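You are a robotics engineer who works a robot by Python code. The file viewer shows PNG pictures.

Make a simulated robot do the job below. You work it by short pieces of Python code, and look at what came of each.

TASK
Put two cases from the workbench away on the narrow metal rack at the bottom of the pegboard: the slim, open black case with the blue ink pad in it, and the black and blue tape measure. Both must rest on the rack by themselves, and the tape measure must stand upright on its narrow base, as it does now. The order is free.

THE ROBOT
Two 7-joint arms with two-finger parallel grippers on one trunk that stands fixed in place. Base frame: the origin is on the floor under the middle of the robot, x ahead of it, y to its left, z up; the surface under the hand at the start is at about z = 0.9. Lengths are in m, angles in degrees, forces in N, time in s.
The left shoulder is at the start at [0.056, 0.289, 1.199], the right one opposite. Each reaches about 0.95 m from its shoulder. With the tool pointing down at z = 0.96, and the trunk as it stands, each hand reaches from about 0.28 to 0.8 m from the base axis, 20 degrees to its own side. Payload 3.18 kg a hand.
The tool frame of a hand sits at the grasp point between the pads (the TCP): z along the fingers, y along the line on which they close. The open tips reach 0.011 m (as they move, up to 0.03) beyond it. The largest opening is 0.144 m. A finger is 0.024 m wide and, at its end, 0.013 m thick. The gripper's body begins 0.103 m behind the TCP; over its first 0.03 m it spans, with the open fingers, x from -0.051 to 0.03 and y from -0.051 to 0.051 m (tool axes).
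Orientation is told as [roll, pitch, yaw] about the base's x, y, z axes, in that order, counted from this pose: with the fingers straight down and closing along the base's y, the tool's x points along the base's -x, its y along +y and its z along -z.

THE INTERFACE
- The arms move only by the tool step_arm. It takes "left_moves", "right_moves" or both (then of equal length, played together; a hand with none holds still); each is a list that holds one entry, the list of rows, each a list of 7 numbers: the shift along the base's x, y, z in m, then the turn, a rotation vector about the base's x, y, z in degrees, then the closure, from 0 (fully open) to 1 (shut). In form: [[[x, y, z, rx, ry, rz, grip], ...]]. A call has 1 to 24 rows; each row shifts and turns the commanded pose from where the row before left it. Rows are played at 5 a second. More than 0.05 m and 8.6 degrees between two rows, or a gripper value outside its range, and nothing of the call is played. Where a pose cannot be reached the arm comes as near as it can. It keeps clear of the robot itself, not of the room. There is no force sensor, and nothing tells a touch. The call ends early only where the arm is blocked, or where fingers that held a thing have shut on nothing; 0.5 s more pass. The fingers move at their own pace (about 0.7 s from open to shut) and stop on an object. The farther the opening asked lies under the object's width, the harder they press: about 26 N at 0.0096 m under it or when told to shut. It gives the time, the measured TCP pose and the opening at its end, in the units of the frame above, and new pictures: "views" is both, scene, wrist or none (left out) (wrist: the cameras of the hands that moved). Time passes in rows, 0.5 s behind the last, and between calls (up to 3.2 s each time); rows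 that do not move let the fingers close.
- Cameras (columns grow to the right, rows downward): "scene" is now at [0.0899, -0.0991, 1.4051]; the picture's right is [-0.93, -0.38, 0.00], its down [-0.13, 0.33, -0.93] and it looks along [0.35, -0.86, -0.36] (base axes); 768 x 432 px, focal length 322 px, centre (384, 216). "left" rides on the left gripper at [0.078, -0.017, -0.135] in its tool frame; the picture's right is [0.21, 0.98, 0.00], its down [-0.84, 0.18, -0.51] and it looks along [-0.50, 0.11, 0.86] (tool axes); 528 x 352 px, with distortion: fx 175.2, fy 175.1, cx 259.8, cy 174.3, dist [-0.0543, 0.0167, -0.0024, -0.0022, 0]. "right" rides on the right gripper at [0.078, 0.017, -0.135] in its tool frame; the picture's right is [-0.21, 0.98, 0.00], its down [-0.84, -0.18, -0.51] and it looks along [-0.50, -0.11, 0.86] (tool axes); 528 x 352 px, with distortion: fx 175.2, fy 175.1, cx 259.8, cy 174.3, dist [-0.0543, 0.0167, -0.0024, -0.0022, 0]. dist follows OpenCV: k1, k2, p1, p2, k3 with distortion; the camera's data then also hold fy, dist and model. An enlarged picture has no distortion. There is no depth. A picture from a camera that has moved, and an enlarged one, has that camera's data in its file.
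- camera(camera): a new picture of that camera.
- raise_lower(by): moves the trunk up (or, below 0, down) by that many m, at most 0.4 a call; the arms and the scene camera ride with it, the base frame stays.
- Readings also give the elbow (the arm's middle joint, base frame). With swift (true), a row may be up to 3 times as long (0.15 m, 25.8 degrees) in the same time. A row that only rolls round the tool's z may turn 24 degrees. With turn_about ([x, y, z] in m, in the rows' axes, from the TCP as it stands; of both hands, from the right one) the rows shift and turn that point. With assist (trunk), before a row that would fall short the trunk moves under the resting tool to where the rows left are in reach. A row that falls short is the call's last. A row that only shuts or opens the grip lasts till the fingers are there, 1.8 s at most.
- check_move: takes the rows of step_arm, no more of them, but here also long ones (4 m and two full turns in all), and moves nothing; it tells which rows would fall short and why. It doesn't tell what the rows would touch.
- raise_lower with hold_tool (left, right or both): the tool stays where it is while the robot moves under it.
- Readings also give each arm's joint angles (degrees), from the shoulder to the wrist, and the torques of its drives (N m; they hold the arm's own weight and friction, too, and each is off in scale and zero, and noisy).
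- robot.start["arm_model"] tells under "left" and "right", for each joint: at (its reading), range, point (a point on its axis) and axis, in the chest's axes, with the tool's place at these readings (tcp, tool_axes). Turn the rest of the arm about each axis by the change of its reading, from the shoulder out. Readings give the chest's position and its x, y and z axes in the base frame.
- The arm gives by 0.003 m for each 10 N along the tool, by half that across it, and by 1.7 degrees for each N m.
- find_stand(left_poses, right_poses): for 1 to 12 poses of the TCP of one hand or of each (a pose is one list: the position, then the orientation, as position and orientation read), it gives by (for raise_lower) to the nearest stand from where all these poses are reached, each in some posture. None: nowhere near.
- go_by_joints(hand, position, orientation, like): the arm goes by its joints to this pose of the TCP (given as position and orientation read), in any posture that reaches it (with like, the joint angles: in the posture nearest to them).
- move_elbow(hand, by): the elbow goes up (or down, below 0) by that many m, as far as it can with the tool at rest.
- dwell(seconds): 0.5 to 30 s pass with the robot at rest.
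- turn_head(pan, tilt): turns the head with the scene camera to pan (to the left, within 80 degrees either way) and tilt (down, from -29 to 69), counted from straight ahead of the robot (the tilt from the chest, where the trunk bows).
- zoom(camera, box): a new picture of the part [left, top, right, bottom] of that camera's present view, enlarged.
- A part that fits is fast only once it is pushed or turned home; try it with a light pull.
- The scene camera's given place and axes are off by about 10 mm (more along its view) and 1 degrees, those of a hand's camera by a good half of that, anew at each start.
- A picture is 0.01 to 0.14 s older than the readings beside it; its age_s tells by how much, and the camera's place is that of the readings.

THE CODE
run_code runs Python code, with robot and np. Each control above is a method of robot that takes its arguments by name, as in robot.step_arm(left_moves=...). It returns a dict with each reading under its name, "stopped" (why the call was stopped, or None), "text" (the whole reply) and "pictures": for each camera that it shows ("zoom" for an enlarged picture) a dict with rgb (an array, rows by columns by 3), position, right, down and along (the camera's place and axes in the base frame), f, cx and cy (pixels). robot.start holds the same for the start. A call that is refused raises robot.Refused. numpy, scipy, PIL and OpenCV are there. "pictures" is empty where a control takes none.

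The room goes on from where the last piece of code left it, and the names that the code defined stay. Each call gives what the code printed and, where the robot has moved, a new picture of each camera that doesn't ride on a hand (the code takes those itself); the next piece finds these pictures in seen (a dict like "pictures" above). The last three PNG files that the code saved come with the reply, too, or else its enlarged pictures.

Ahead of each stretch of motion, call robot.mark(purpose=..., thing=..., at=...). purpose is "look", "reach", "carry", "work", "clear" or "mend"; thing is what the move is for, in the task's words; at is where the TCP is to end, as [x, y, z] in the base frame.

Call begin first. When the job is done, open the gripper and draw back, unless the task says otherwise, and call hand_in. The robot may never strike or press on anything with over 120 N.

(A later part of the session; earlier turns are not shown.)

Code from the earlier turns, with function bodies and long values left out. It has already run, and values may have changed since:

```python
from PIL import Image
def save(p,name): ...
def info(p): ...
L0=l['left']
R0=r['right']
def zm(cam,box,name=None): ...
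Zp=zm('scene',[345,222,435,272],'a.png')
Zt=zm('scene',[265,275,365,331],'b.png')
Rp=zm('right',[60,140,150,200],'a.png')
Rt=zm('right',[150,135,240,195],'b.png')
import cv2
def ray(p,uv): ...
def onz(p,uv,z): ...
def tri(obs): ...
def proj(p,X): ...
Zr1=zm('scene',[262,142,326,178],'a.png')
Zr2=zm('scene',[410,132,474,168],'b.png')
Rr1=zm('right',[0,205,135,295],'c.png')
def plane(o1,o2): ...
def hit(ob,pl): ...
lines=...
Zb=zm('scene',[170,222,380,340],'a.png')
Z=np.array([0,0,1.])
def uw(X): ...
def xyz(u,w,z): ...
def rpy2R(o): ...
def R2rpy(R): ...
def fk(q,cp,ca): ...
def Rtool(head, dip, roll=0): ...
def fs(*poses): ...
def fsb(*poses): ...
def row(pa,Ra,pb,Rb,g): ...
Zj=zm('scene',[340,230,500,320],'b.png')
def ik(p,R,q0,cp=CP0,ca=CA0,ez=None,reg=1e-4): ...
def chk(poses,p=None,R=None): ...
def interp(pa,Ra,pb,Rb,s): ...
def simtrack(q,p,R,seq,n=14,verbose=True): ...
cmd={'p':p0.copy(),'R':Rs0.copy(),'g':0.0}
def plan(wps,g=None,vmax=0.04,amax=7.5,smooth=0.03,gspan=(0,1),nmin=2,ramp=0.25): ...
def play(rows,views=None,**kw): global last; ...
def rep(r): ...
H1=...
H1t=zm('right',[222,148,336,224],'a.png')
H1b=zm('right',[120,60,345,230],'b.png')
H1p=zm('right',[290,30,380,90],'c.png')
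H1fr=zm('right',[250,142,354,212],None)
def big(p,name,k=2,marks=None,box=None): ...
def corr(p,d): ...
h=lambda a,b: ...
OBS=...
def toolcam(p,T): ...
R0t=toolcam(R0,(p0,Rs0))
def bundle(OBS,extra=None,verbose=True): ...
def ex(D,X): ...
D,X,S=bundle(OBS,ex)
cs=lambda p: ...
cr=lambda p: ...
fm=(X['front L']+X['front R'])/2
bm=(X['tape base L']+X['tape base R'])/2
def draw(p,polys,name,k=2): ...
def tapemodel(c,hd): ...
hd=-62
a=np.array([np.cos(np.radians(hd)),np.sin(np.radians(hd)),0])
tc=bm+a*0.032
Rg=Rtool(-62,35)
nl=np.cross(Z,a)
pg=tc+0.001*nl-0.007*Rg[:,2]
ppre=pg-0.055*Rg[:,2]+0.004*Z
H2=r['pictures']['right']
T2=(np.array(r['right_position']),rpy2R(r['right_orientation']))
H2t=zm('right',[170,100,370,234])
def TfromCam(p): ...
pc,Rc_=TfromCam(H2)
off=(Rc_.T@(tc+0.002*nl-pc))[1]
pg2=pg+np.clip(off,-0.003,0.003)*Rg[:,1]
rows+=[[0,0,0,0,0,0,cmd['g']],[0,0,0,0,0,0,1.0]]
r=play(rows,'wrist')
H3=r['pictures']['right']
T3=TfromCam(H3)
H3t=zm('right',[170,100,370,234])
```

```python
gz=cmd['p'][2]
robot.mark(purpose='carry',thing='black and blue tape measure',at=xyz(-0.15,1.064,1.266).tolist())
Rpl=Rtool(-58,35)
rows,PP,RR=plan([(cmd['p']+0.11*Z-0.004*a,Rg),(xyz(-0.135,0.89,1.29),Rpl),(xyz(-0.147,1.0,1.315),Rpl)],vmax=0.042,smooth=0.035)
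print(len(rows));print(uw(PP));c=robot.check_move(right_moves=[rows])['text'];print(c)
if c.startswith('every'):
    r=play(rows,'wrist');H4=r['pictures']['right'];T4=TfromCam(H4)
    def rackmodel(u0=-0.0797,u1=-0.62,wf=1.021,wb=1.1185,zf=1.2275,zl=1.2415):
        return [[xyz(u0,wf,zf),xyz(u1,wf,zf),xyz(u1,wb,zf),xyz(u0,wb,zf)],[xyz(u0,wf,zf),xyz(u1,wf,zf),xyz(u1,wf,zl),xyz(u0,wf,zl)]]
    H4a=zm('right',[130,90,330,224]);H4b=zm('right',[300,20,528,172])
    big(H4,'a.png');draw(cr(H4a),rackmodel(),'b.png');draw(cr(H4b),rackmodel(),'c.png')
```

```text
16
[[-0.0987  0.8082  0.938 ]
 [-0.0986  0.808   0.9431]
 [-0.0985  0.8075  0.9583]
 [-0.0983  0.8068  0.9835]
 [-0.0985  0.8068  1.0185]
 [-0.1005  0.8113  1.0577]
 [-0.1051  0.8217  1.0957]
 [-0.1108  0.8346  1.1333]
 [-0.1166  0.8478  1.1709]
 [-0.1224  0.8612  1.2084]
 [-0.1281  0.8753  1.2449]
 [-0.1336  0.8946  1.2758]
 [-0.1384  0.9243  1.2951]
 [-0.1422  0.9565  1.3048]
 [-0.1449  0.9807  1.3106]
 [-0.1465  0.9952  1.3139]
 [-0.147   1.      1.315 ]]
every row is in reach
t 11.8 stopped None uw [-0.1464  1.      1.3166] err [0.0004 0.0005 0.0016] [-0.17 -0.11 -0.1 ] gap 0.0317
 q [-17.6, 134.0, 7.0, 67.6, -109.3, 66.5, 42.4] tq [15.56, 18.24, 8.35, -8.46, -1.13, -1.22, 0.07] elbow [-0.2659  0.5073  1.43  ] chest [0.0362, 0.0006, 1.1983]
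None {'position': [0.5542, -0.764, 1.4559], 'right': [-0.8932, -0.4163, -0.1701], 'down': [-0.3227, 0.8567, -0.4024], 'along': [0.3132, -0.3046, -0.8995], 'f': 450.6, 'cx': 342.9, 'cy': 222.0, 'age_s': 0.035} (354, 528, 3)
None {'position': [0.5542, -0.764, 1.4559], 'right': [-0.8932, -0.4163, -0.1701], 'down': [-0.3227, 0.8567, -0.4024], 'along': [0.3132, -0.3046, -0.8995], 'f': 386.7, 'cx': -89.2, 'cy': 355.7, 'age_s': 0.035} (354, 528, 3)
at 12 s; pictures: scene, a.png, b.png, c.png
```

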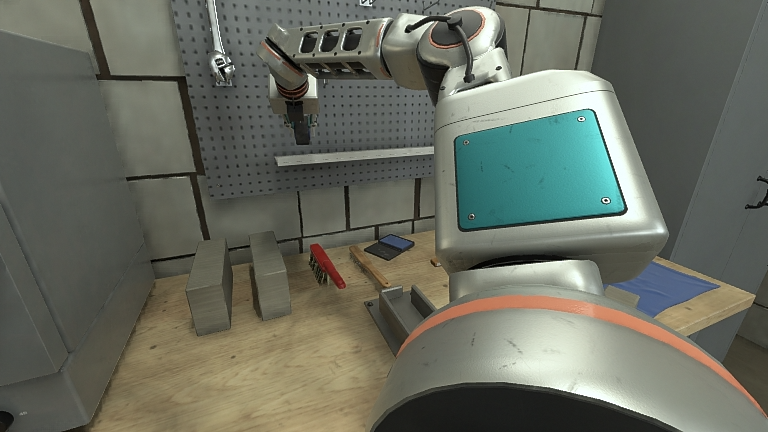

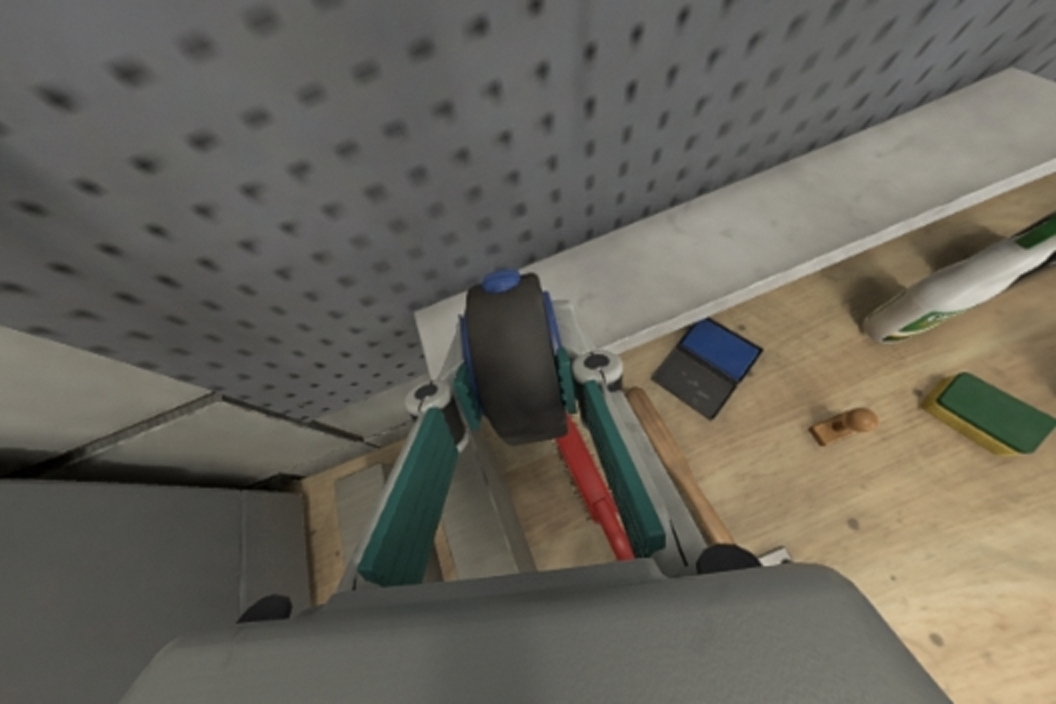

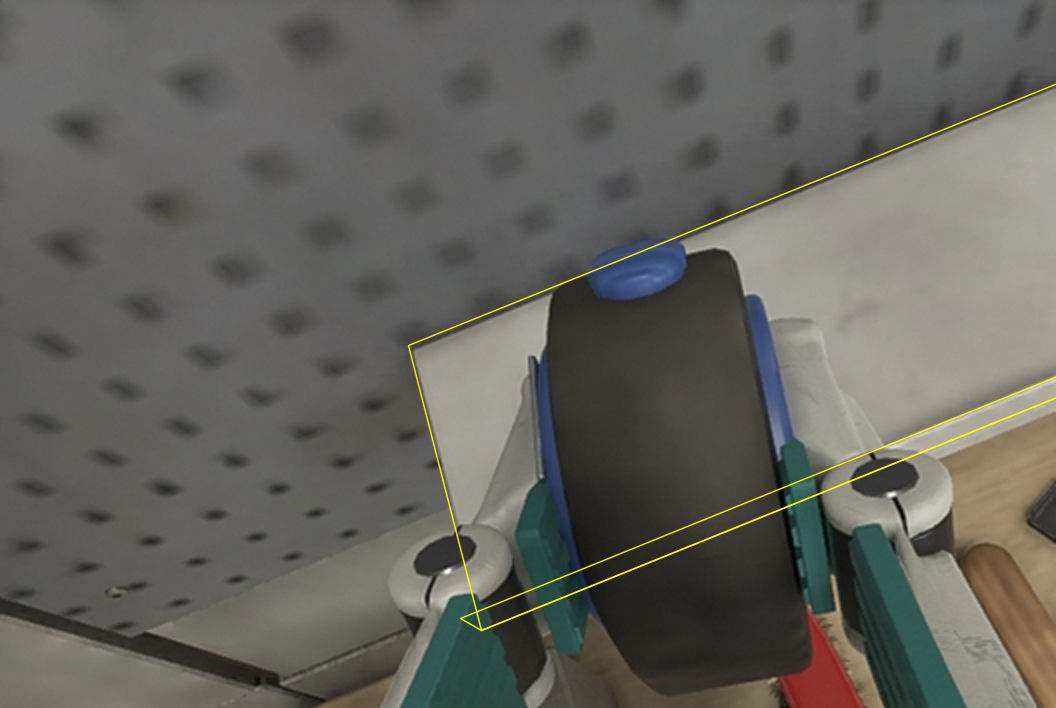

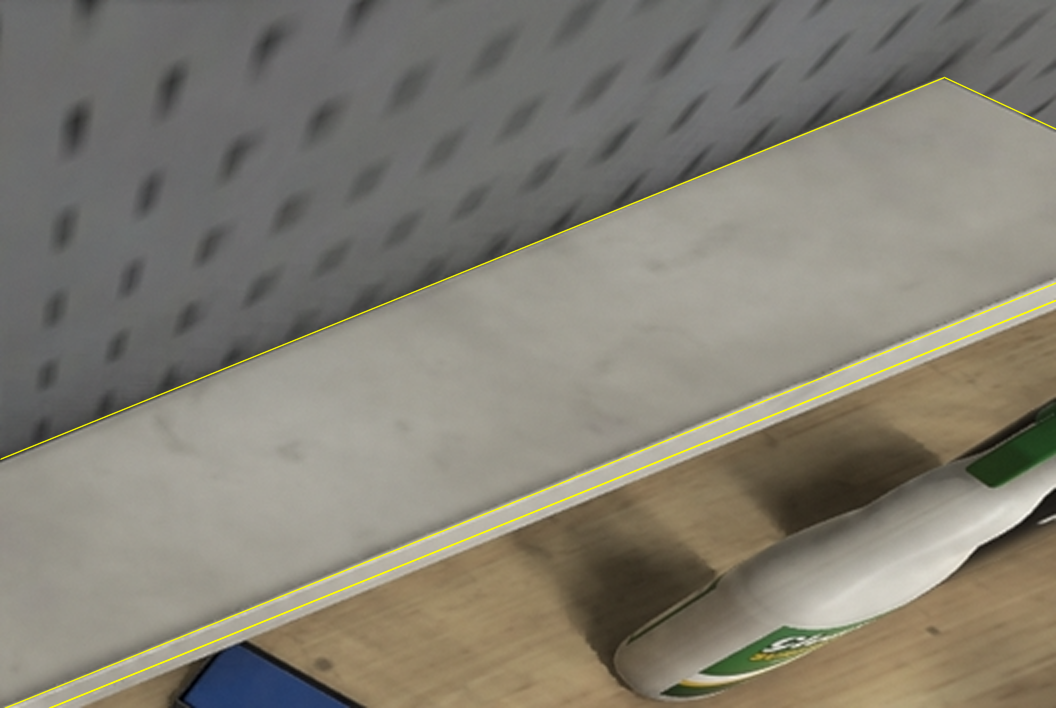

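```python
H4p=zm('right',[305,150,405,217]);big(H4p,'a.png')
S4=zm('scene',[262,122,352,172]);big(S4,'b.png',1)
H4c=zm('right',[330,125,420,185]);big(H4c,'c.png')
```

```text
None {'position': [0.5542, -0.764, 1.4559], 'right': [-0.8932, -0.4163, -0.1701], 'down': [-0.3227, 0.8567, -0.4024], 'along': [0.3132, -0.3046, -0.8995], 'f': 874.3, 'cx': -227.0, 'cy': 127.4, 'age_s': 0.035} (354, 528, 3)
None {'position': [0.0904, -0.0993, 1.4042], 'right': [-0.9257, -0.3782, 0.0001], 'down': [-0.1348, 0.3298, -0.9344], 'along': [0.3533, -0.865, -0.3563], 'f': 2747.4, 'cx': 1041.1, 'cy': 804.8, 'age_s': 0.038} (432, 768, 3)
None {'position': [0.5542, -0.764, 1.4559], 'right': [-0.8932, -0.4163, -0.1701], 'down': [-0.3227, 0.8567, -0.4024], 'along': [0.3132, -0.3046, -0.8995], 'f': 959.7, 'cx': -388.9, 'cy': 284.9, 'age_s': 0.035} (354, 528, 3)
at 12 s; pictures: a.png, b.png, c.png
```

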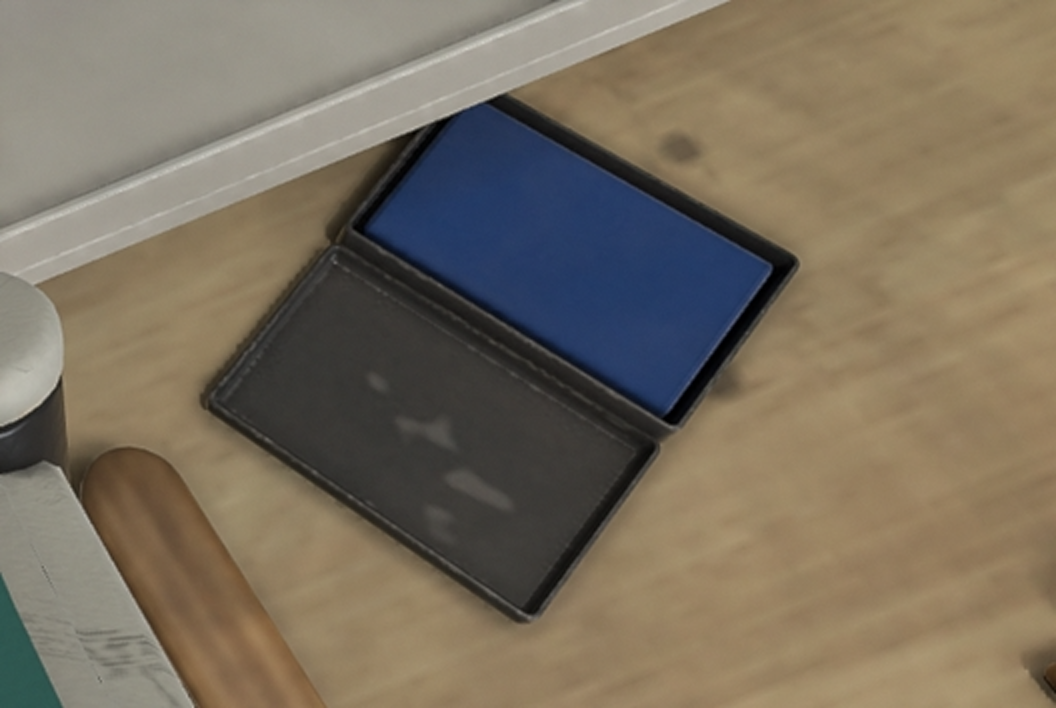

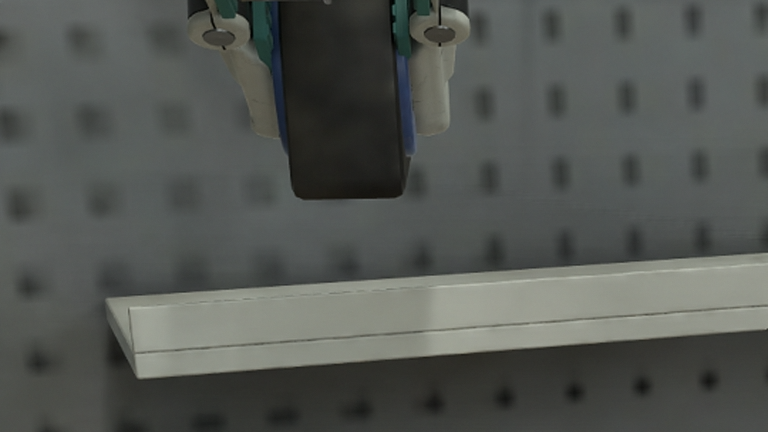

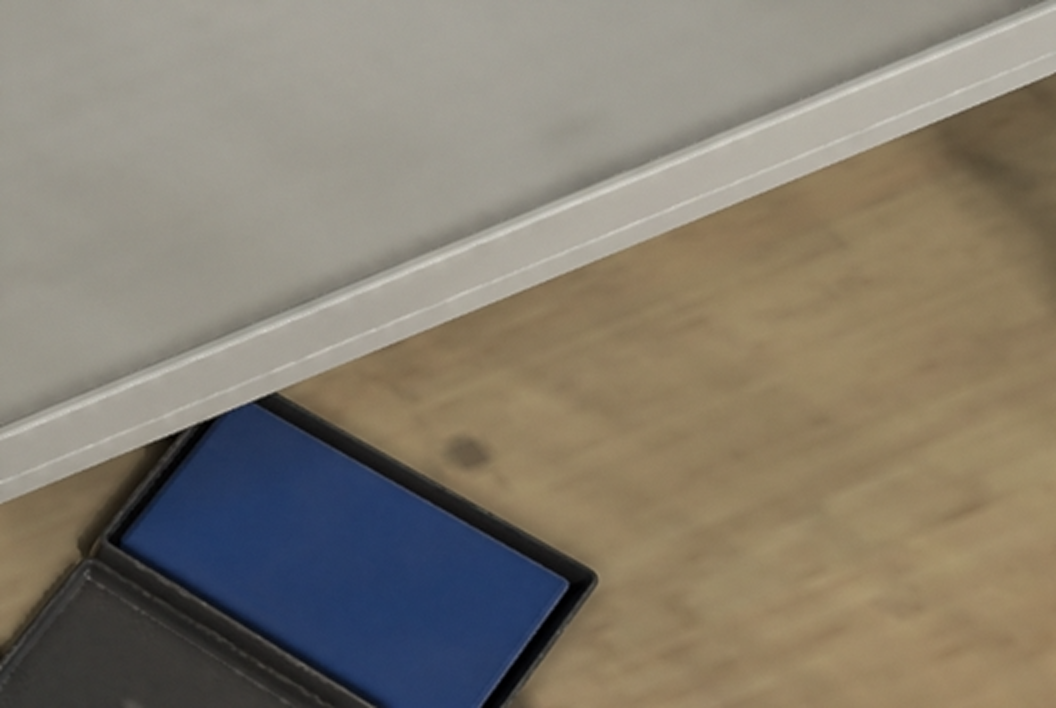

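```python
for k,uv in {'B1':(797,262),'B3':(348,227),'B4':(676,428),'L1':(529,619),'L2':(208,403),'L3':(335,246),'L4':(659,446),'spot':(377,382)}.items(): OBS[k].append(('r',H4p,h(*uv)))
OBS['rack BL']=[('s',Zr1,(151,181)),('r',H4a,h(409,349)),('s',S4,(106,298))]
OBS['rack BR']=[('s',Zr2,(340,165)),('r',H4b,h(944,79))]
OBS['hole']+=[('r',H2t,h(792,57)),('r',H3t,h(935,112))]
OBS['blk top R']+=[('r',H2t,h(86,54)),('r',H3,h(293,248))]
OBS['blk bot L']+=[('r',H2t,h(107,486))]
OBS['tape base R']+=[('r',H2t,h(563,450))];OBS['tape base L']+=[('r',H2t,h(450,473))]
OBS['held R']=[('s',S4,(405,196)),('r',H4a,h(809,666))];OBS['held L']=[('s',S4,(295,198)),('r',H4a,h(662,694))]
def ex2(D,X): return ex(D,X)+[(X['rack BL'][2]-X['rack BR'][2])/0.001]
D,X,S=bundle(OBS,ex2)
for k,(a_,b_,c_,d_) in lines.items():
    zz={'lip top':None}
    pl=plane((cr(H4c),{'lip top':h(0,434),'seam':h(0,482),'bottom':h(0,502),'back':h(0,434)}[k]),(cr(H4c),{'lip top':h(1055,5),'seam':h(1055,53),'bottom':h(1055,73),'back':h(1055,5)}[k]))
    if k!='back':print(k,uw(hit((cs(Zr1),a_),pl)),uw(hit((cs(Zr2),b_),pl)))
print('tcp',uw(T4[0]),uw(cmd['p']))
for a_,b_ in(('B1','B2'),('B4','B3'),('L1','L2'),('B1','B4'),('B2','B3'),('B1','L1'),('B2','L2')):
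    d=X[b_]-X[a_];print(a_,b_,np.linalg.norm(d[:2]).round(4),np.degrees(np.arctan2(d[1],d[0])).round(1))
```

```text
rms 0.7020459667803077 4.846402955624085
s [ 0.0049 -0.0014  0.0243] [-0.0473 -0.3941 -0.2485]
r [-0.0006 -0.0038  0.004 ] [ 0.7742  0.1099 -0.2525]
l [-0.0039  0.0011  0.004 ] [ 0.0061 -0.4085  0.0496]
blk bot R [ 0.5464 -0.6294  0.8994] [-0.0586  0.8314  0.8994]
blk bot L [ 0.5912 -0.5808  0.9006] [0.0073 0.8287 0.9006]
blk top R [ 0.5473 -0.6299  1.0173] [-0.0584  0.8324  1.0173]
blk far top L [ 0.7751 -0.7503  1.0166] [0.0175 1.0786 1.0166]
blk far top R [ 0.7312 -0.8004  1.0159] [-0.0489  1.0831  1.0159]
button [ 0.513  -0.6693  0.9635] [-0.1105  0.8361  0.9635]
tape base R [ 0.4747 -0.6278  0.8998] [-0.1083  0.7796  0.8998]
tape base L [ 0.5007 -0.6129  0.902 ] [-0.0794  0.7874  0.902 ]
hole [ 0.4453 -0.6983  0.9691] [-0.1789  0.8086  0.9691]
B1 [ 0.385  -1.0945  0.9152] [-0.5016  1.0462  0.9152]
B2 [ 0.4872 -1.1273  0.9151] [-0.4526  1.1416  0.9151]
B3 [ 0.5083 -1.0605  0.9152] [-0.3905  1.1093  0.9152]
B4 [ 0.4062 -1.0277  0.915 ] [-0.4395  1.0139  0.915 ]
L1 [ 0.4279 -0.9585  0.9074] [-0.3752  0.9803  0.9074]
L2 [ 0.5299 -0.9913  0.9075] [-0.3262  1.0757  0.9075]
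L3 [ 0.5092 -1.057   0.9077] [-0.3874  1.1074  0.9077]
L4 [ 0.4069 -1.0251  0.9076] [-0.4371  1.0126  0.9076]
L1b [ 0.4273 -0.9603  0.8995] [-0.3768  0.9812  0.8995]
spot [ 0.485  -1.0184  0.902 ] [-0.3772  1.063   0.902 ]
bolt [ 0.383  -0.7269  0.9083] [-0.2431  0.7848  0.9083]
rack BL [ 0.7343 -0.847   1.2274] [-0.0797  1.1182  1.2274]
rack BR [ 0.354  -1.2294  1.2276] [-0.619   1.1196  1.2276]
held R [ 0.5771 -0.797   1.2768] [-0.1555  0.9716  1.2768]
held L [ 0.6016 -0.7804  1.277 ] [-0.1265  0.9772  1.277 ]
[[ 0.0132  0.0458 -0.0257]
 [ 0.0124  0.0308  0.0346]
 [-0.0118  0.0307  0.0346]
 [ 0.0117  0.0334 -0.0217]
 [-0.0117  0.0333 -0.0217]
 [ 0.0245  0.0707 -0.0654]]
lip top [-0.0801  1.0215  1.2408] [-0.6201  1.0228  1.2423]
seam [-0.08    1.0209  1.2274] [-0.6198  1.0222  1.2287]
bottom [-0.0802  1.0213  1.2194] [-0.6201  1.0226  1.221 ]
tcp [-0.147   1.0005  1.3148] [-0.147  1.     1.315]
B1 B2 0.1073 -17.8
B4 B3 0.1072 -17.8
L1 L2 0.1072 -17.8
B1 B4 0.07 72.4
B2 B3 0.07 72.5
B1 L1 0.1426 72.5
B2 L2 0.1425 72.6
at 12 s; pictures: none, as the robot has not moved
```

```python
H4d=zm('right',[255,170,435,290]);big(H4d,'c.png')
pp=xyz(-0.142,1.063,1.2657)
robot.mark(purpose='carry',thing='black and blue tape measure',at=pp.tolist())
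rows,PP,RR=plan([(xyz(-0.142,1.063,1.302),Rpl),(pp,Rpl)],vmax=0.016,smooth=0.012,ramp=0.33)
print(len(rows));print(uw(PP));c=robot.check_move(right_moves=[rows])['text'];print(c)
if c.startswith('every'):
    r=play(rows,'wrist');H5=r['pictures']['right'];T5=TfromCam(H5);print(uw(T5[0]))
    H5a=zm('right',[130,90,330,224]);big(H5a,'a.png')
    S5=zm('scene',[200,50,420,175]);big(S5,'b.png',2)
```

```text
None {'position': [0.5542, -0.764, 1.4559], 'right': [-0.8932, -0.4163, -0.1701], 'down': [-0.3227, 0.8567, -0.4024], 'along': [0.3132, -0.3046, -0.8995], 'f': 486.0, 'cx': 13.3, 'cy': 12.6, 'age_s': 0.035} (354, 528, 3)
10
[[-0.147   1.      1.315 ]
 [-0.1468  1.0022  1.3145]
 [-0.1463  1.0089  1.3132]
 [-0.1454  1.0201  1.3109]
 [-0.1443  1.0346  1.3078]
 [-0.1431  1.0486  1.3043]
 [-0.1423  1.0588  1.2976]
 [-0.142   1.0625  1.2857]
 [-0.142   1.063   1.2747]
 [-0.142   1.063   1.268 ]
 [-0.142   1.063   1.2657]]
every row is in reach
t 14.1 stopped None uw [-0.1426  1.0637  1.2656] err [ 0.0001 -0.0009 -0.0001] [-0.17 -0.11 -0.  ] gap 0.0317
 q [-34.5, 133.5, 13.5, 51.4, -102.8, 59.0, 38.8] tq [17.65, 14.94, 6.97, -8.13, -0.55, -0.85, -0.03] elbow [-0.2217  0.5535  1.3867] chest [0.036, 0.0007, 1.1983]
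[-0.1438  1.0645  1.2678]
None {'position': [0.6015, -0.8073, 1.4089], 'right': [-0.8926, -0.4167, -0.1722], 'down': [-0.3228, 0.8572, -0.4013], 'along': [0.3148, -0.3025, -0.8996], 'f': 450.6, 'cx': 342.9, 'cy': 222.0, 'age_s': 0.031} (354, 528, 3)
None {'position': [0.0901, -0.0993, 1.4043], 'right': [-0.9257, -0.3782, -0.0001], 'down': [-0.1347, 0.3298, -0.9344], 'along': [0.3534, -0.865, -0.3562], 'f': 1112.7, 'cx': 639.7, 'cy': 573.7, 'age_s': 0.033} (432, 768, 3)
at 14 s; pictures: scene, c.png, a.png, b.png
```

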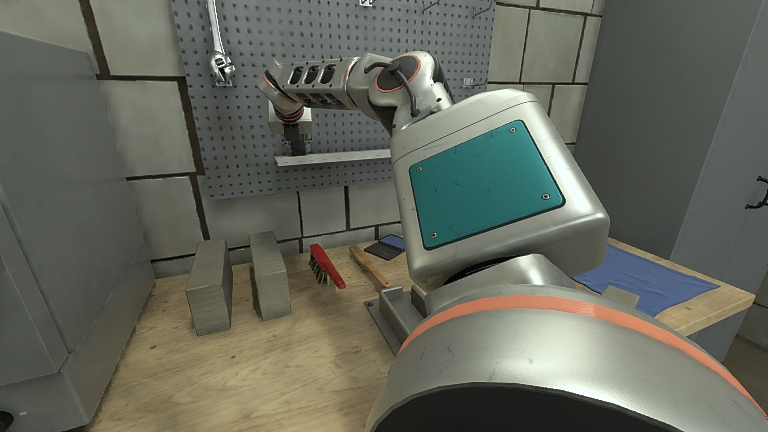

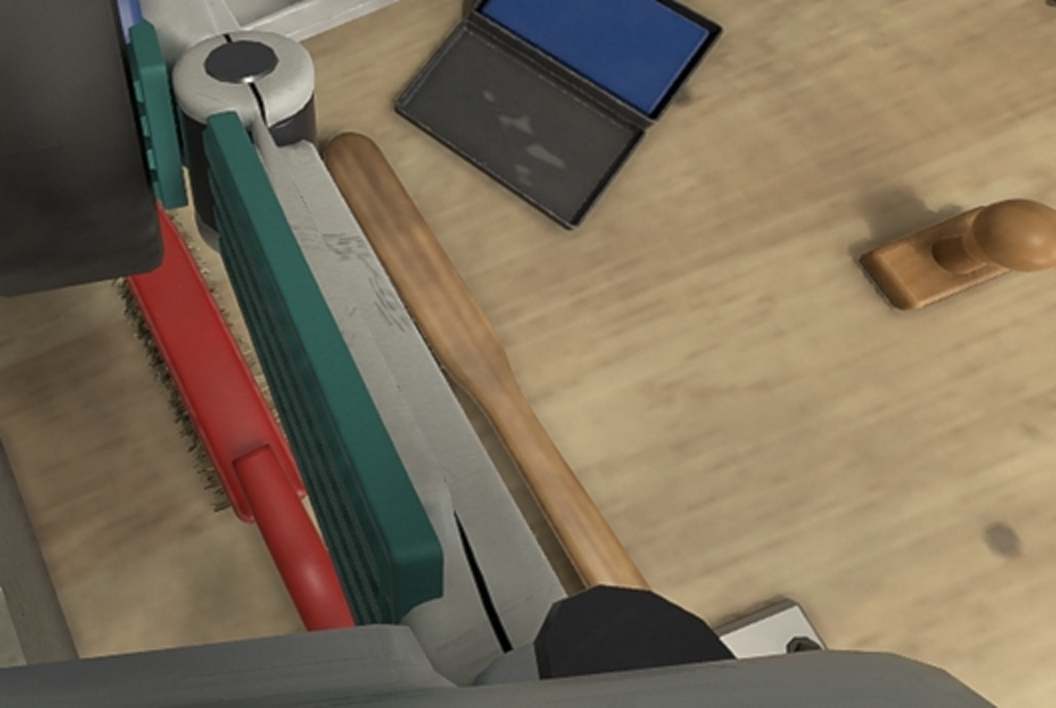

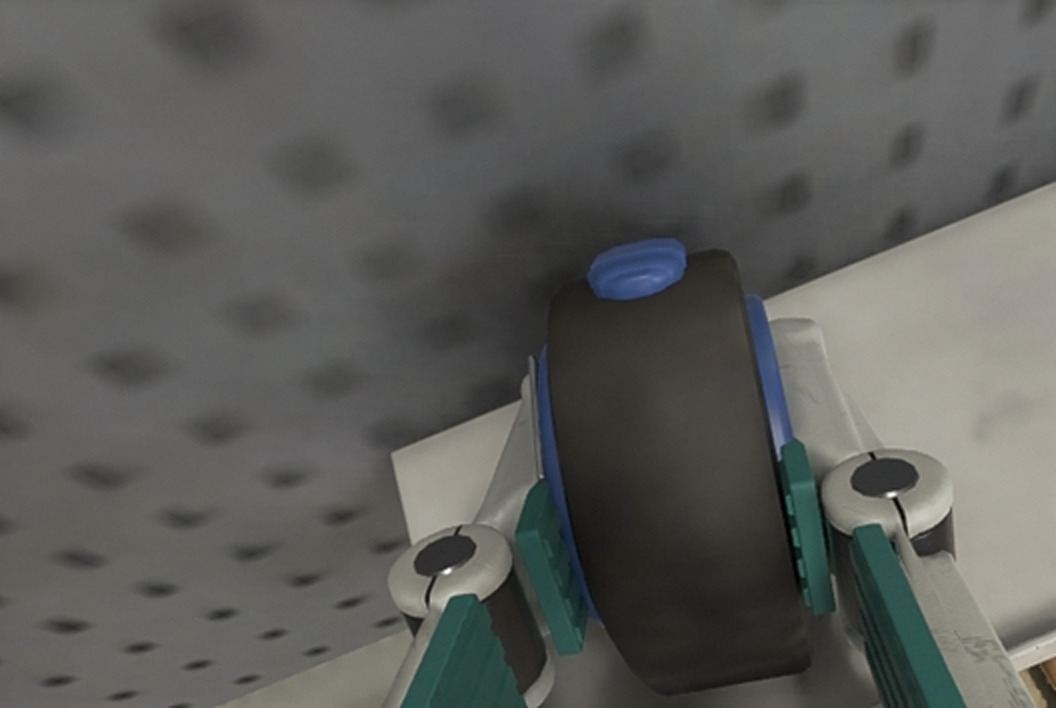

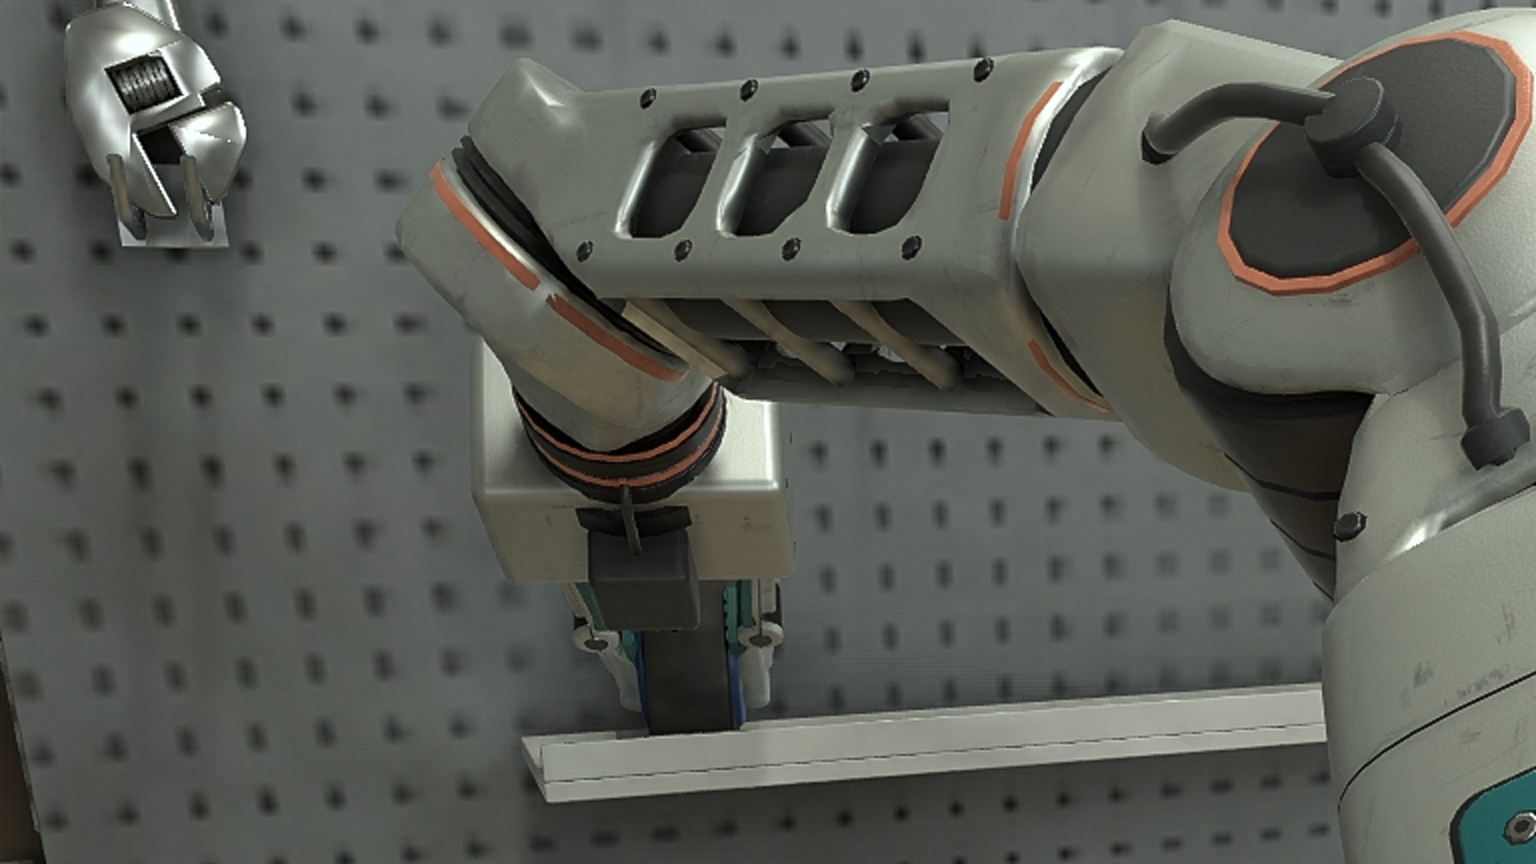

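```python
for nm,o in {'wood hole':[(cs(Zj),(224,257)),(cr(Rp),(495,4)),(cr(H2),h(797,178)),(cr(H3),h(889,181))],
 'wood end':[(cr(H4p),h(130,450)),(cs(Zp),(75,208)),(cr(Rp),(432,291)),(cr(H1p),h(55,463))],
 'wood neck R':[(cr(H4d),h(503,350)),(cs(Zp),(229,355)),(cr(Rp),(441,148))],
 'red end R':[(cs(Zb),(540,80)),(cr(H1b),(293,39)),(cr(H3),h(465,24))],
 'red end L':[(cs(Zb),(514,85)),(cr(H1b),(274,48)),(cr(H3),h(437,36))],
 'red handle root':[(cs(Zb),(570,142)),(cr(H4d),h(252,450)),(cr(H3),h(536,94))],
 'stamp top':[(cs(Zj),(491,78)),(cr(H4d),h(1018,235))],
 'jig wall':[(cs(Zj),(352,265)),(cr(H2),h(987,173))]}.items():
    x,e=tri(o);X[nm]=x;print(nm,x,uw(x),e)
hp=-107.6;ea=np.array([np.cos(np.radians(hp)),np.sin(np.radians(hp)),0]);el=np.cross(Z,ea)
bc=np.mean([X[k] for k in('B1','B2','B3','B4')],0);bc[2]=0.8997;print(bc)
def pf(x): d=np.array(x)-bc;return np.stack([d@ea,d@el,d@Z],-1)
for k in('B1','B2','B3','B4','L1','L2','wood hole','wood end','wood neck R','red end R','red end L','red handle root','hole','stamp top','blk far top R','blk top R'):print(k,pf(X[k]))
```

```text
wood hole [ 0.3632 -0.7852  0.9373] [-0.2984  0.8121  0.9373] [0.0003, 0.0005, 0.0008, 0.0006]
wood end [ 0.5487 -0.9551  0.933 ] [-0.2874  1.0634  0.933 ] [0.0025, 0.0008, 0.0069, 0.0045]
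wood neck R [ 0.4494 -0.8808  0.929 ] [-0.305   0.9406  0.929 ] [0.0002, 0.0001, 0.0003]
red end R [ 0.6335 -0.8794  0.9584] [-0.1739  1.0698  0.9584] [0.0005, 0.0005, 0.0002]
red end L [ 0.6501 -0.8641  0.9576] [-0.1513  1.0707  0.9576] [0.0003, 0.0001, 0.0002]
red handle root [ 0.5436 -0.7866  0.9653] [-0.1719  0.9406  0.9653] [0.0014, 0.0003, 0.0012]
stamp top [ 0.2719 -1.0096  0.9595] [-0.5216  0.9061  0.9595] [0.001, 0.001]
jig wall [ 0.2886 -0.7761  0.957 ] [-0.3447  0.7528  0.957 ] [0.0001, 0.0001]
[ 0.4467 -1.0775  0.8997]
B1 [ 0.0348 -0.0536  0.0155]
B2 [0.0352 0.0537 0.0154]
B3 [-0.0348  0.0536  0.0155]
B4 [-0.0352 -0.0536  0.0153]
L1 [-0.1078 -0.0539  0.0077]
L2 [-0.1073  0.0533  0.0078]
wood hole [-0.2533 -0.168   0.0376]
wood end [-0.1475  0.0603  0.0333]
wood neck R [-0.1883 -0.0569  0.0293]
red end R [-0.2453  0.1182  0.0587]
red end L [-0.2649  0.1294  0.0579]
red handle root [-0.3065  0.0044  0.0656]
hole [-0.3611 -0.116   0.0694]
stamp top [-0.0119 -0.1871  0.0598]
blk far top R [-0.3501  0.1875  0.1162]
blk top R [-0.4571 -0.0394  0.1176]
at 14 s; pictures: none, as the robot has not moved
```

```python
DIP=33;Rp_=Rtool(hp,DIP)
corner=bc-0.012*ea+0.003*Z
pgp=corner-0.023*Rp_[:,2]+0.012*Rp_[:,0];print(pgp,uw(pgp))
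pback=xyz(-0.31,0.91,1.26)
robot.mark(purpose='clear',thing='black and blue tape measure',at=pback.tolist())
g_open=1-0.06/0.144
cmd['g']=g_open
rows,PP,RR=plan([(cmd['p']-0.095*Rpl[:,2],Rpl),(xyz(-0.17,0.925,1.315),Rtool(-66,35)),(pback,Rtool(-88,DIP))],g=1-0.13/0.144,vmax=0.035,smooth=0.02,gspan=(0.45,1),ramp=0.3)
rows=[[0,0,0,0,0,0,g_open]]+rows
print(len(rows));print(uw(PP));c=robot.check_move(right_moves=[rows])['text'];print(c)
if c.startswith('every'):
    r=play(rows,'wrist');H6=r['pictures']['right'];big(H6,'a.png')
    S6=zm('scene',[262,122,352,172]);big(S6,'b.png',1)
```

```text
[ 0.4542 -1.0539  0.9253] [-0.4241  1.0664  0.9253]
15
[[-0.142   1.063   1.2657]
 [-0.1413  1.0598  1.268 ]
 [-0.1391  1.0504  1.2748]
 [-0.1355  1.0346  1.2861]
 [-0.1307  1.0127  1.3016]
 [-0.1309  0.9864  1.3153]
 [-0.1448  0.9599  1.3176]
 [-0.1652  0.936   1.3145]
 [-0.1915  0.9237  1.3064]
 [-0.2216  0.9195  1.2947]
 [-0.252   0.9162  1.2828]
 [-0.2774  0.9135  1.2728]
 [-0.2955  0.9115  1.2657]
 [-0.3064  0.9104  1.2614]
 [-0.31    0.91    1.26  ]]
every row is in reach
t 18.1 stopped None uw [-0.3105  0.9091  1.2601] err [-0.001   0.0003  0.0001] [-0.    0.05  0.12] gap 0.1304
 q [-0.5, 133.2, -15.2, 87.5, -128.4, 85.4, 67.1] tq [8.93, 18.15, 7.98, -7.74, -0.97, -0.42, 0.07] elbow [-0.3294  0.4636  1.4419] chest [0.0356, -0.0002, 1.2009]
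None {'position': [0.0896, -0.0992, 1.4055], 'right': [-0.9257, -0.3781, -0.0002], 'down': [-0.1345, 0.3297, -0.9344], 'along': [0.3534, -0.865, -0.3561], 'f': 2747.4, 'cx': 1041.1, 'cy': 804.8, 'age_s': 0.041} (432, 768, 3)
at 18 s; pictures: scene, a.png, b.png
```

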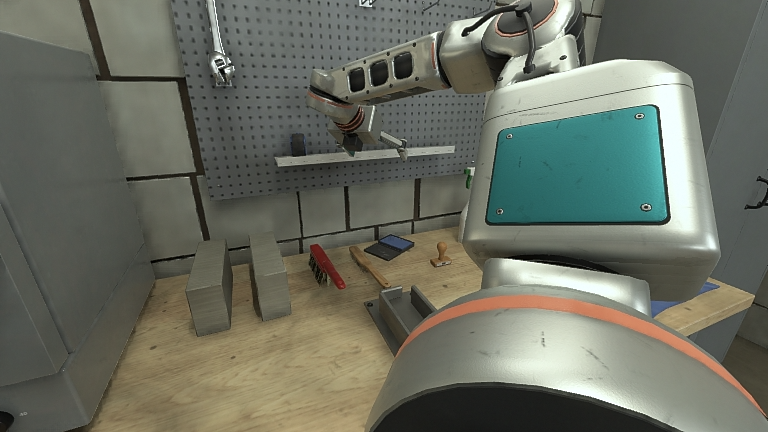

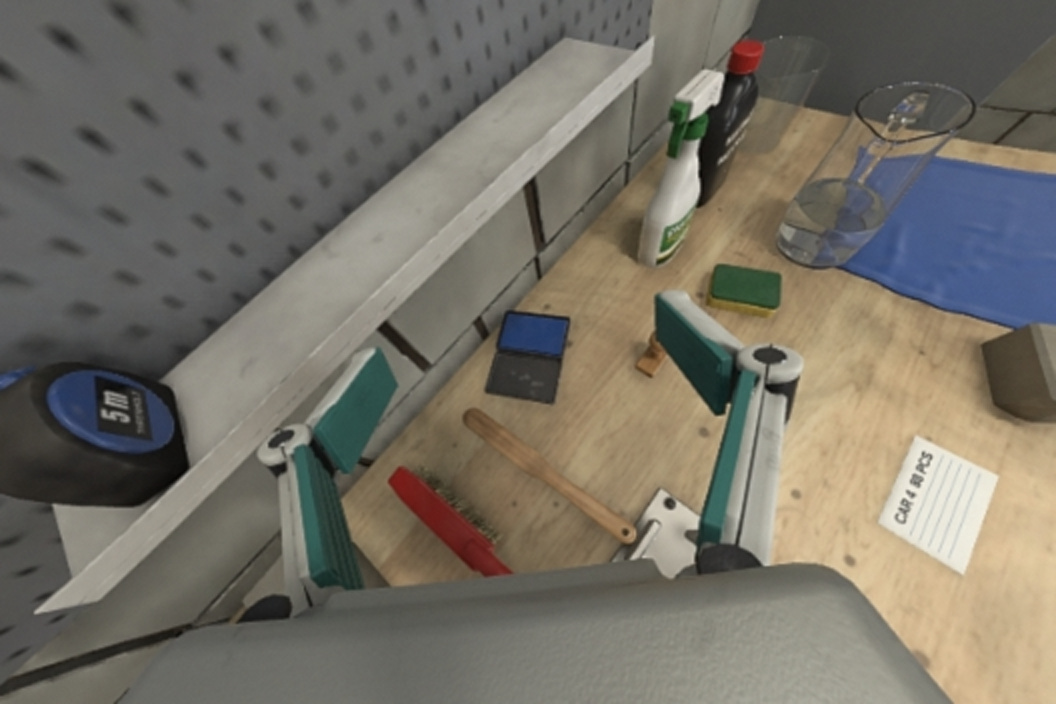

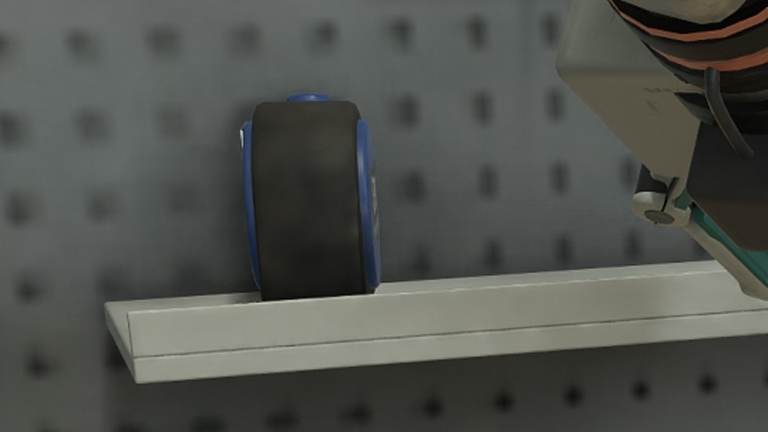

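```python
H6p=zm('right',[215,143,315,210]);big(H6p,'a.png')
robot.mark(purpose='reach',thing='open black case with the blue ink pad',at=pgp.tolist())
r=robot.raise_lower(by=-0.1);print(r['text']);last=r
L1_=robot.camera(camera='left')['pictures']['left'];big(L1_,'b.png');print(info(L1_))
print(info(robot.camera(camera='scene')['pictures']['scene']))
```

```text
None {'position': [0.4037, -0.7937, 1.3991], 'right': [-0.9814, 0.081, -0.1742], 'down': [0.1499, 0.8899, -0.4309], 'along': [0.1201, -0.449, -0.8854], 'f': 917.0, 'cx': 235.7, 'cy': 164.7, 'age_s': 0.039} (354, 528, 3)
t: 20.0
left_position: [0.338, -0.0539, 1.3257]
left_orientation: [-0.3, -0.2, 0.1]
left_finger_gap: 0.1441
left_joint angles: [167.6, -3.7, -92.0, 60.0, -87.5, 147.6, -163.4]
left_joint torques: [8.7, 6.71, 3.94, -5.59, 0.0, -0.13, 0.03]
left_elbow: [0.2555, 0.2336, 1.4213]
right_position: [0.4238, -0.8622, 1.1608]
right_orientation: [-0.1, 57.0, 91.7]
right_finger_gap: 0.1304
right_joint angles: [18.1, 137.4, -24.2, 93.6, -124.7, 80.5, 69.8]
right_joint torques: [8.0, 17.46, 7.56, -7.81, -0.94, -0.55, 0.07]
right_elbow: [0.1008, -0.5432, 1.3606]
trunk travel left (down, up): [-0.179, 0.19]
chest position: [0.0771, -0.0002, 1.1005]
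chest axes: [[0.9743, -0.0001, -0.2253], [0.0001, 1.0, 0.0], [0.2253, 0.0, 0.9743]]
head pan, tilt: [-67.8, 20.9]
{'position': [0.2601, -0.0694, 1.4601], 'right': [-0.211, 0.9775, -0.0056], 'down': [0.8413, 0.1845, 0.5081], 'along': [0.4978, 0.1025, -0.8612], 'f': 175.2, 'cx': 259.8, 'cy': 174.3, 'fy': 175.1, 'dist': [-0.0543, 0.0167, -0.0024, -0.0022, 0.0], 'model': 'radial', 'age_s': 0.044}
{'position': [0.1545, -0.0991, 1.3005], 'right': [-0.9258, -0.378, 0.0], 'down': [-0.1346, 0.3296, -0.9345], 'along': [0.3533, -0.8651, -0.3561], 'f': 322.0, 'cx': 384.0, 'cy': 216.0, 'age_s': 0.034}
at 20 s; pictures: scene, a.png, b.png
```

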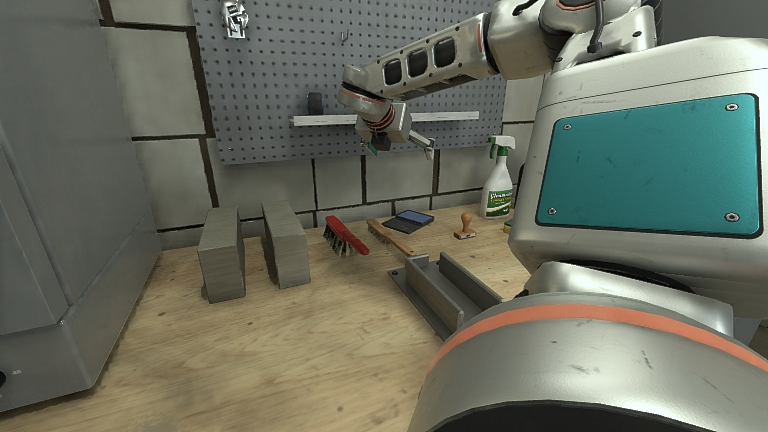

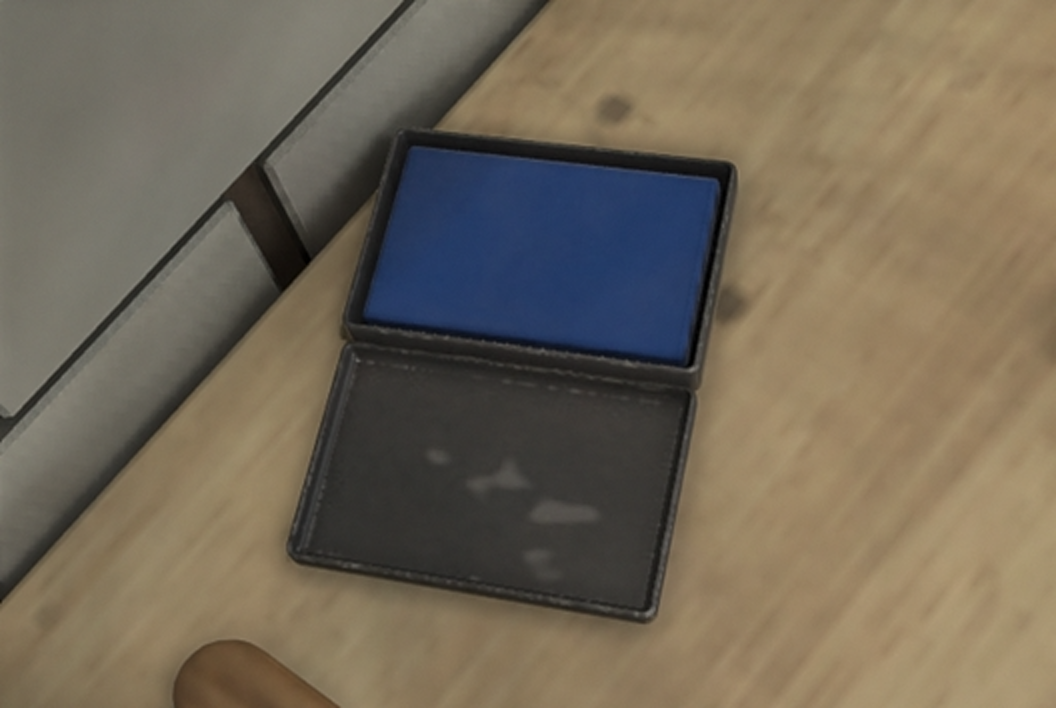

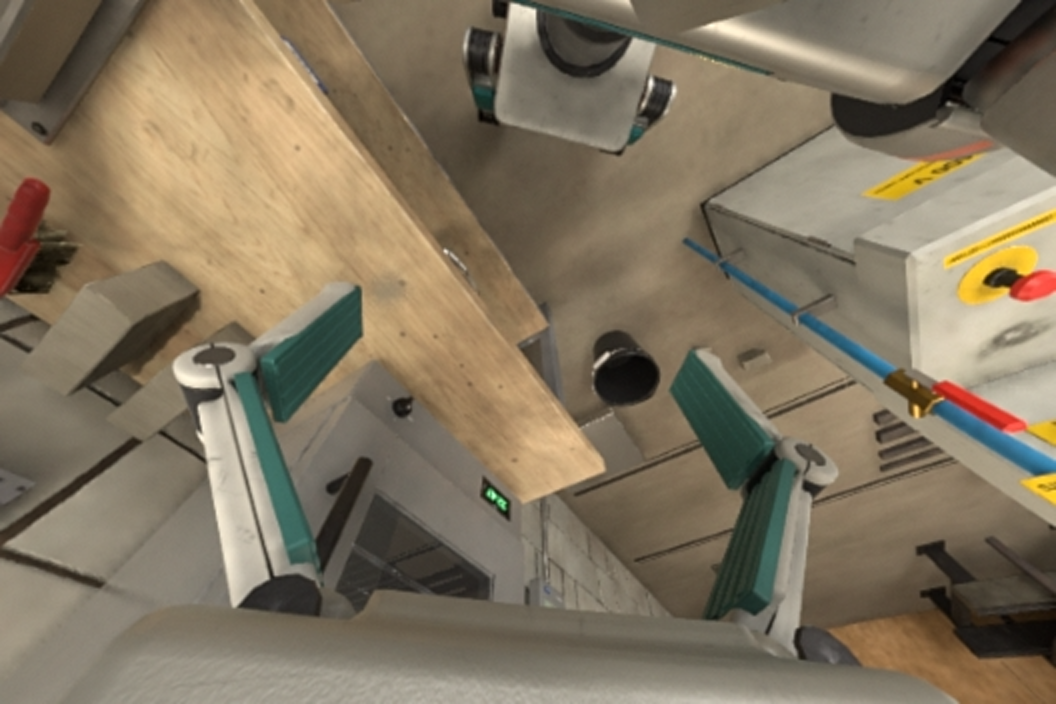

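```python
cl=lambda p:corr(p,D['l'])
for nm,o in {'valve':[(cl(L0),(432,181)),(cl(L1_),h(912,392))],'estop':[(cl(L0),(478,133)),(cl(L1_),h(1035,285))],'handle end':[(cl(L0),(468,190)),(cl(L1_),h(1022,427))],
 'pipe foot':[(cl(L0),(337,118)),(cl(L1_),h(686,241)),(cr(R0),(388,77))],'cab foot':[(cl(L0),(345,100)),(cl(L1_),h(702,204)),(cr(R0),(392,52))],'box corner':[(cl(L0),(427,119)),(cl(L1_),h(909,254))]}.items():
    print(nm,*tri(o))
print(r['chest position'])
for by in (-0.05,):
    pass
print(fs((pgp,Rp_)))
res=[]
for head,el in [(-90,0),(-60,0),(-20,0),(-60,-20),(-90,-30),(-20,-30),(-60,-45),(-30,-60),(-60,15)]:
    R=Rtool(head,-el);d=R[:,2];o=np.array([0.15,-0.289,1.0])
    lo_,hi_=0.85,1.05;bb=None
    for i in range(8):
        m=(lo_+hi_)/2;b=fsb((o+d*m,R))
        if b is None:hi_=m
        else:lo_=m;bb=b
    wp=o+d*(lo_-0.251);res.append((head,el,wp,bb));print(head,el,wp,bb)
```

```text
valve [0.4884 0.702  0.9661] [0.0015, 0.0015]
estop [0.2785 0.7332 0.9565] [0.0012, 0.0012]
handle end [0.4334 0.627  1.1283] [0.0006, 0.0006]
pipe foot [ 0.4723  0.691  -0.0876] [0.0044, 0.0055, 0.0011]
cab foot [ 0.3078  0.684  -0.0662] [0.0051, 0.0037, 0.0086]
box corner [0.2752 0.5375 0.9343] [0.0007, 0.0007]
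[0.0771, -0.0002, 1.1005]
by: None
-90 0 [ 0.15  -0.956  1.   ] -0.1
-60 0 [ 0.4866 -0.872   1.    ] -0.1
-20 0 [ 0.7885 -0.5214  1.    ] -0.1
-60 -20 [ 0.4681 -0.84    0.7684] -0.1
-90 -30 [ 0.15   -0.8713  0.6638] -0.1
-20 -30 [ 0.7061 -0.4914  0.6583] -0.1
-60 -45 [ 0.3902 -0.7051  0.5195] -0.1
-30 -60 [ 0.4456 -0.4596  0.4089] -0.1
-60 15 [ 0.4736 -0.8495  1.1734] -0.1
at 20 s; pictures: scene
```

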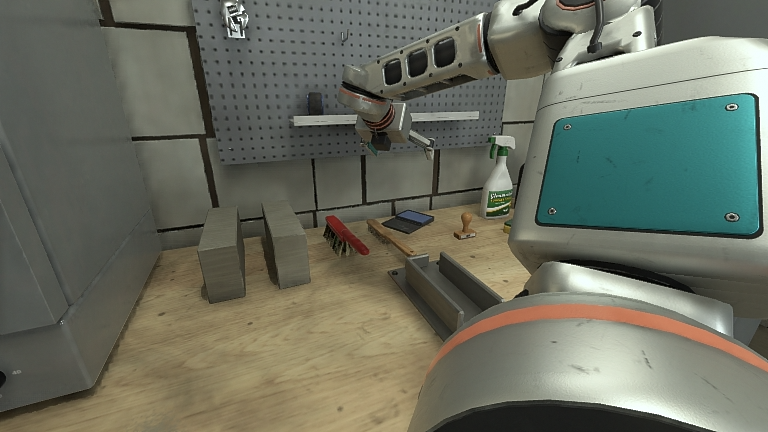

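```python
cmd['p']=cmd['p']-0.1*Z
rows,PP,RR=plan([(xyz(-0.355,0.95,1.12),Rp_)],vmax=0.03,amax=4.5)
n=len(rows);w_=np.linalg.norm(np.diff(PP,axis=0),axis=1);w_/=w_.sum()
lrows=[list(map(float,np.r_[np.array([0.15,0.04,-0.05])*x,0,0,0,0])) for x in w_]
c=robot.check_move(right_moves=[rows],left_moves=[lrows])['text'];print(n,c,np.linalg.norm(np.array(lrows)[:,:3],axis=1).max())
if c.startswith('every'):
    r=play(rows,left_moves=[lrows])
    r=robot.raise_lower(by=-0.1);print(r['text']);last=r
    cmd['p']=cmd['p']-0.1*Z;rep(r)
    H7=robot.camera(camera='right')['pictures']['right'];big(H7,'a.png')
```

```text
6 left hand would fall short: row 5 (row 5: joint 7 at its end (1 is at the shoulder); short by 0.019 m and 1.0 degrees; another posture of the arm reaches the last pose; with assist the robot looks for a place from which the rows are in reach) 0.0362433476228892
at 20 s; pictures: scene
```

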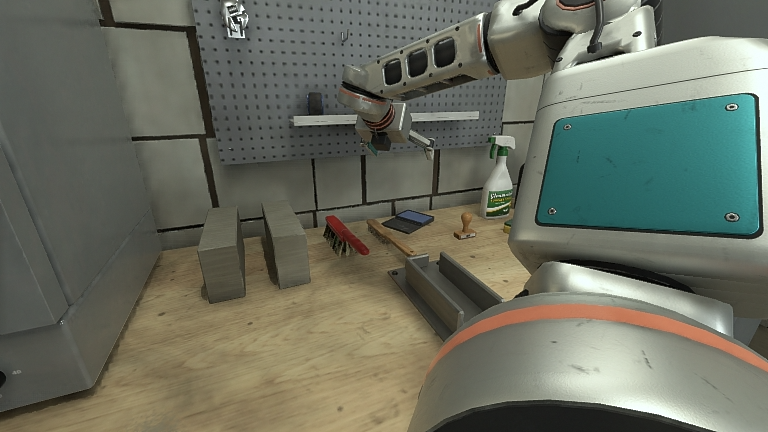

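```python
ok=False
for yaw in (30,-30):
    lrows=[list(map(float,np.r_[np.array([0.15,0.04,-0.06,0,0,yaw])*x,0])) for x in w_]
    c=robot.check_move(right_moves=[rows],left_moves=[lrows])['text'];print(yaw,c)
    if c.startswith('every'):ok=True;break
if ok:
    r=play(rows,left_moves=[lrows])
    r=robot.raise_lower(by=-0.1);print(r['text']);last=r
    cmd['p']=cmd['p']-0.1*Z;rep(r)
    H7=robot.camera(camera='right')['pictures']['right'];big(H7,'a.png')
```

```text
30 every row is in reach
t 21.8 stopped None uw [-0.355   0.9499  1.1193] err [-0.      0.0001 -0.0007] [ 0.1  -0.03 -0.2 ] gap 0.1304
 q [-3.3, 132.1, -16.4, 71.7, -124.2, 90.9, 71.2] tq [11.86, 19.3, 6.09, -8.02, -0.97, -0.52, 0.07] elbow [-0.2635  0.5378  1.3147] chest [0.0773, -0.0002, 1.1005]
t: 23.8
left_position: [0.488, -0.0131, 1.1654]
left_orientation: [-0.2, 0.0, 30.1]
left_finger_gap: 0.1441
left_joint angles: [169.5, 2.5, -78.8, 67.7, -113.2, 153.6, -135.2]
left_joint torques: [13.21, 3.19, 6.69, -4.41, 0.12, -0.03, -0.03]
left_elbow: [0.4118, 0.2741, 1.2563]
right_position: [0.4207, -0.9238, 1.0204]
right_orientation: [-0.3, 57.1, 71.9]
right_finger_gap: 0.1304
right_joint angles: [26.8, 140.2, -34.1, 83.2, -114.1, 78.7, 78.6]
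right_joint torques: [8.77, 19.16, 5.46, -9.01, -0.9, -0.22, 0.05]
right_elbow: [0.2199, -0.535, 1.2509]
trunk travel left (down, up): [-0.079, 0.29]
chest position: [0.146, -0.0003, 1.0006]
chest axes: [[0.8332, 0.0, -0.5529], [0.0001, 1.0, 0.0001], [0.5529, -0.0001, 0.8332]]
head pan, tilt: [-67.8, 20.9]
t 23.8 stopped None uw [-0.3557  0.9507  1.0204] err [-0.     -0.001   0.0004] [-0.15 -0.12 -0.25] gap 0.1304
 q [26.8, 140.2, -34.1, 83.2, -114.1, 78.7, 78.6] tq [8.77, 19.16, 5.46, -9.01, -0.9, -0.22, 0.05] elbow [-0.2228  0.5338  1.2509] chest [0.146, -0.0003, 1.0006]
at 24 s; pictures: scene, a.png
```

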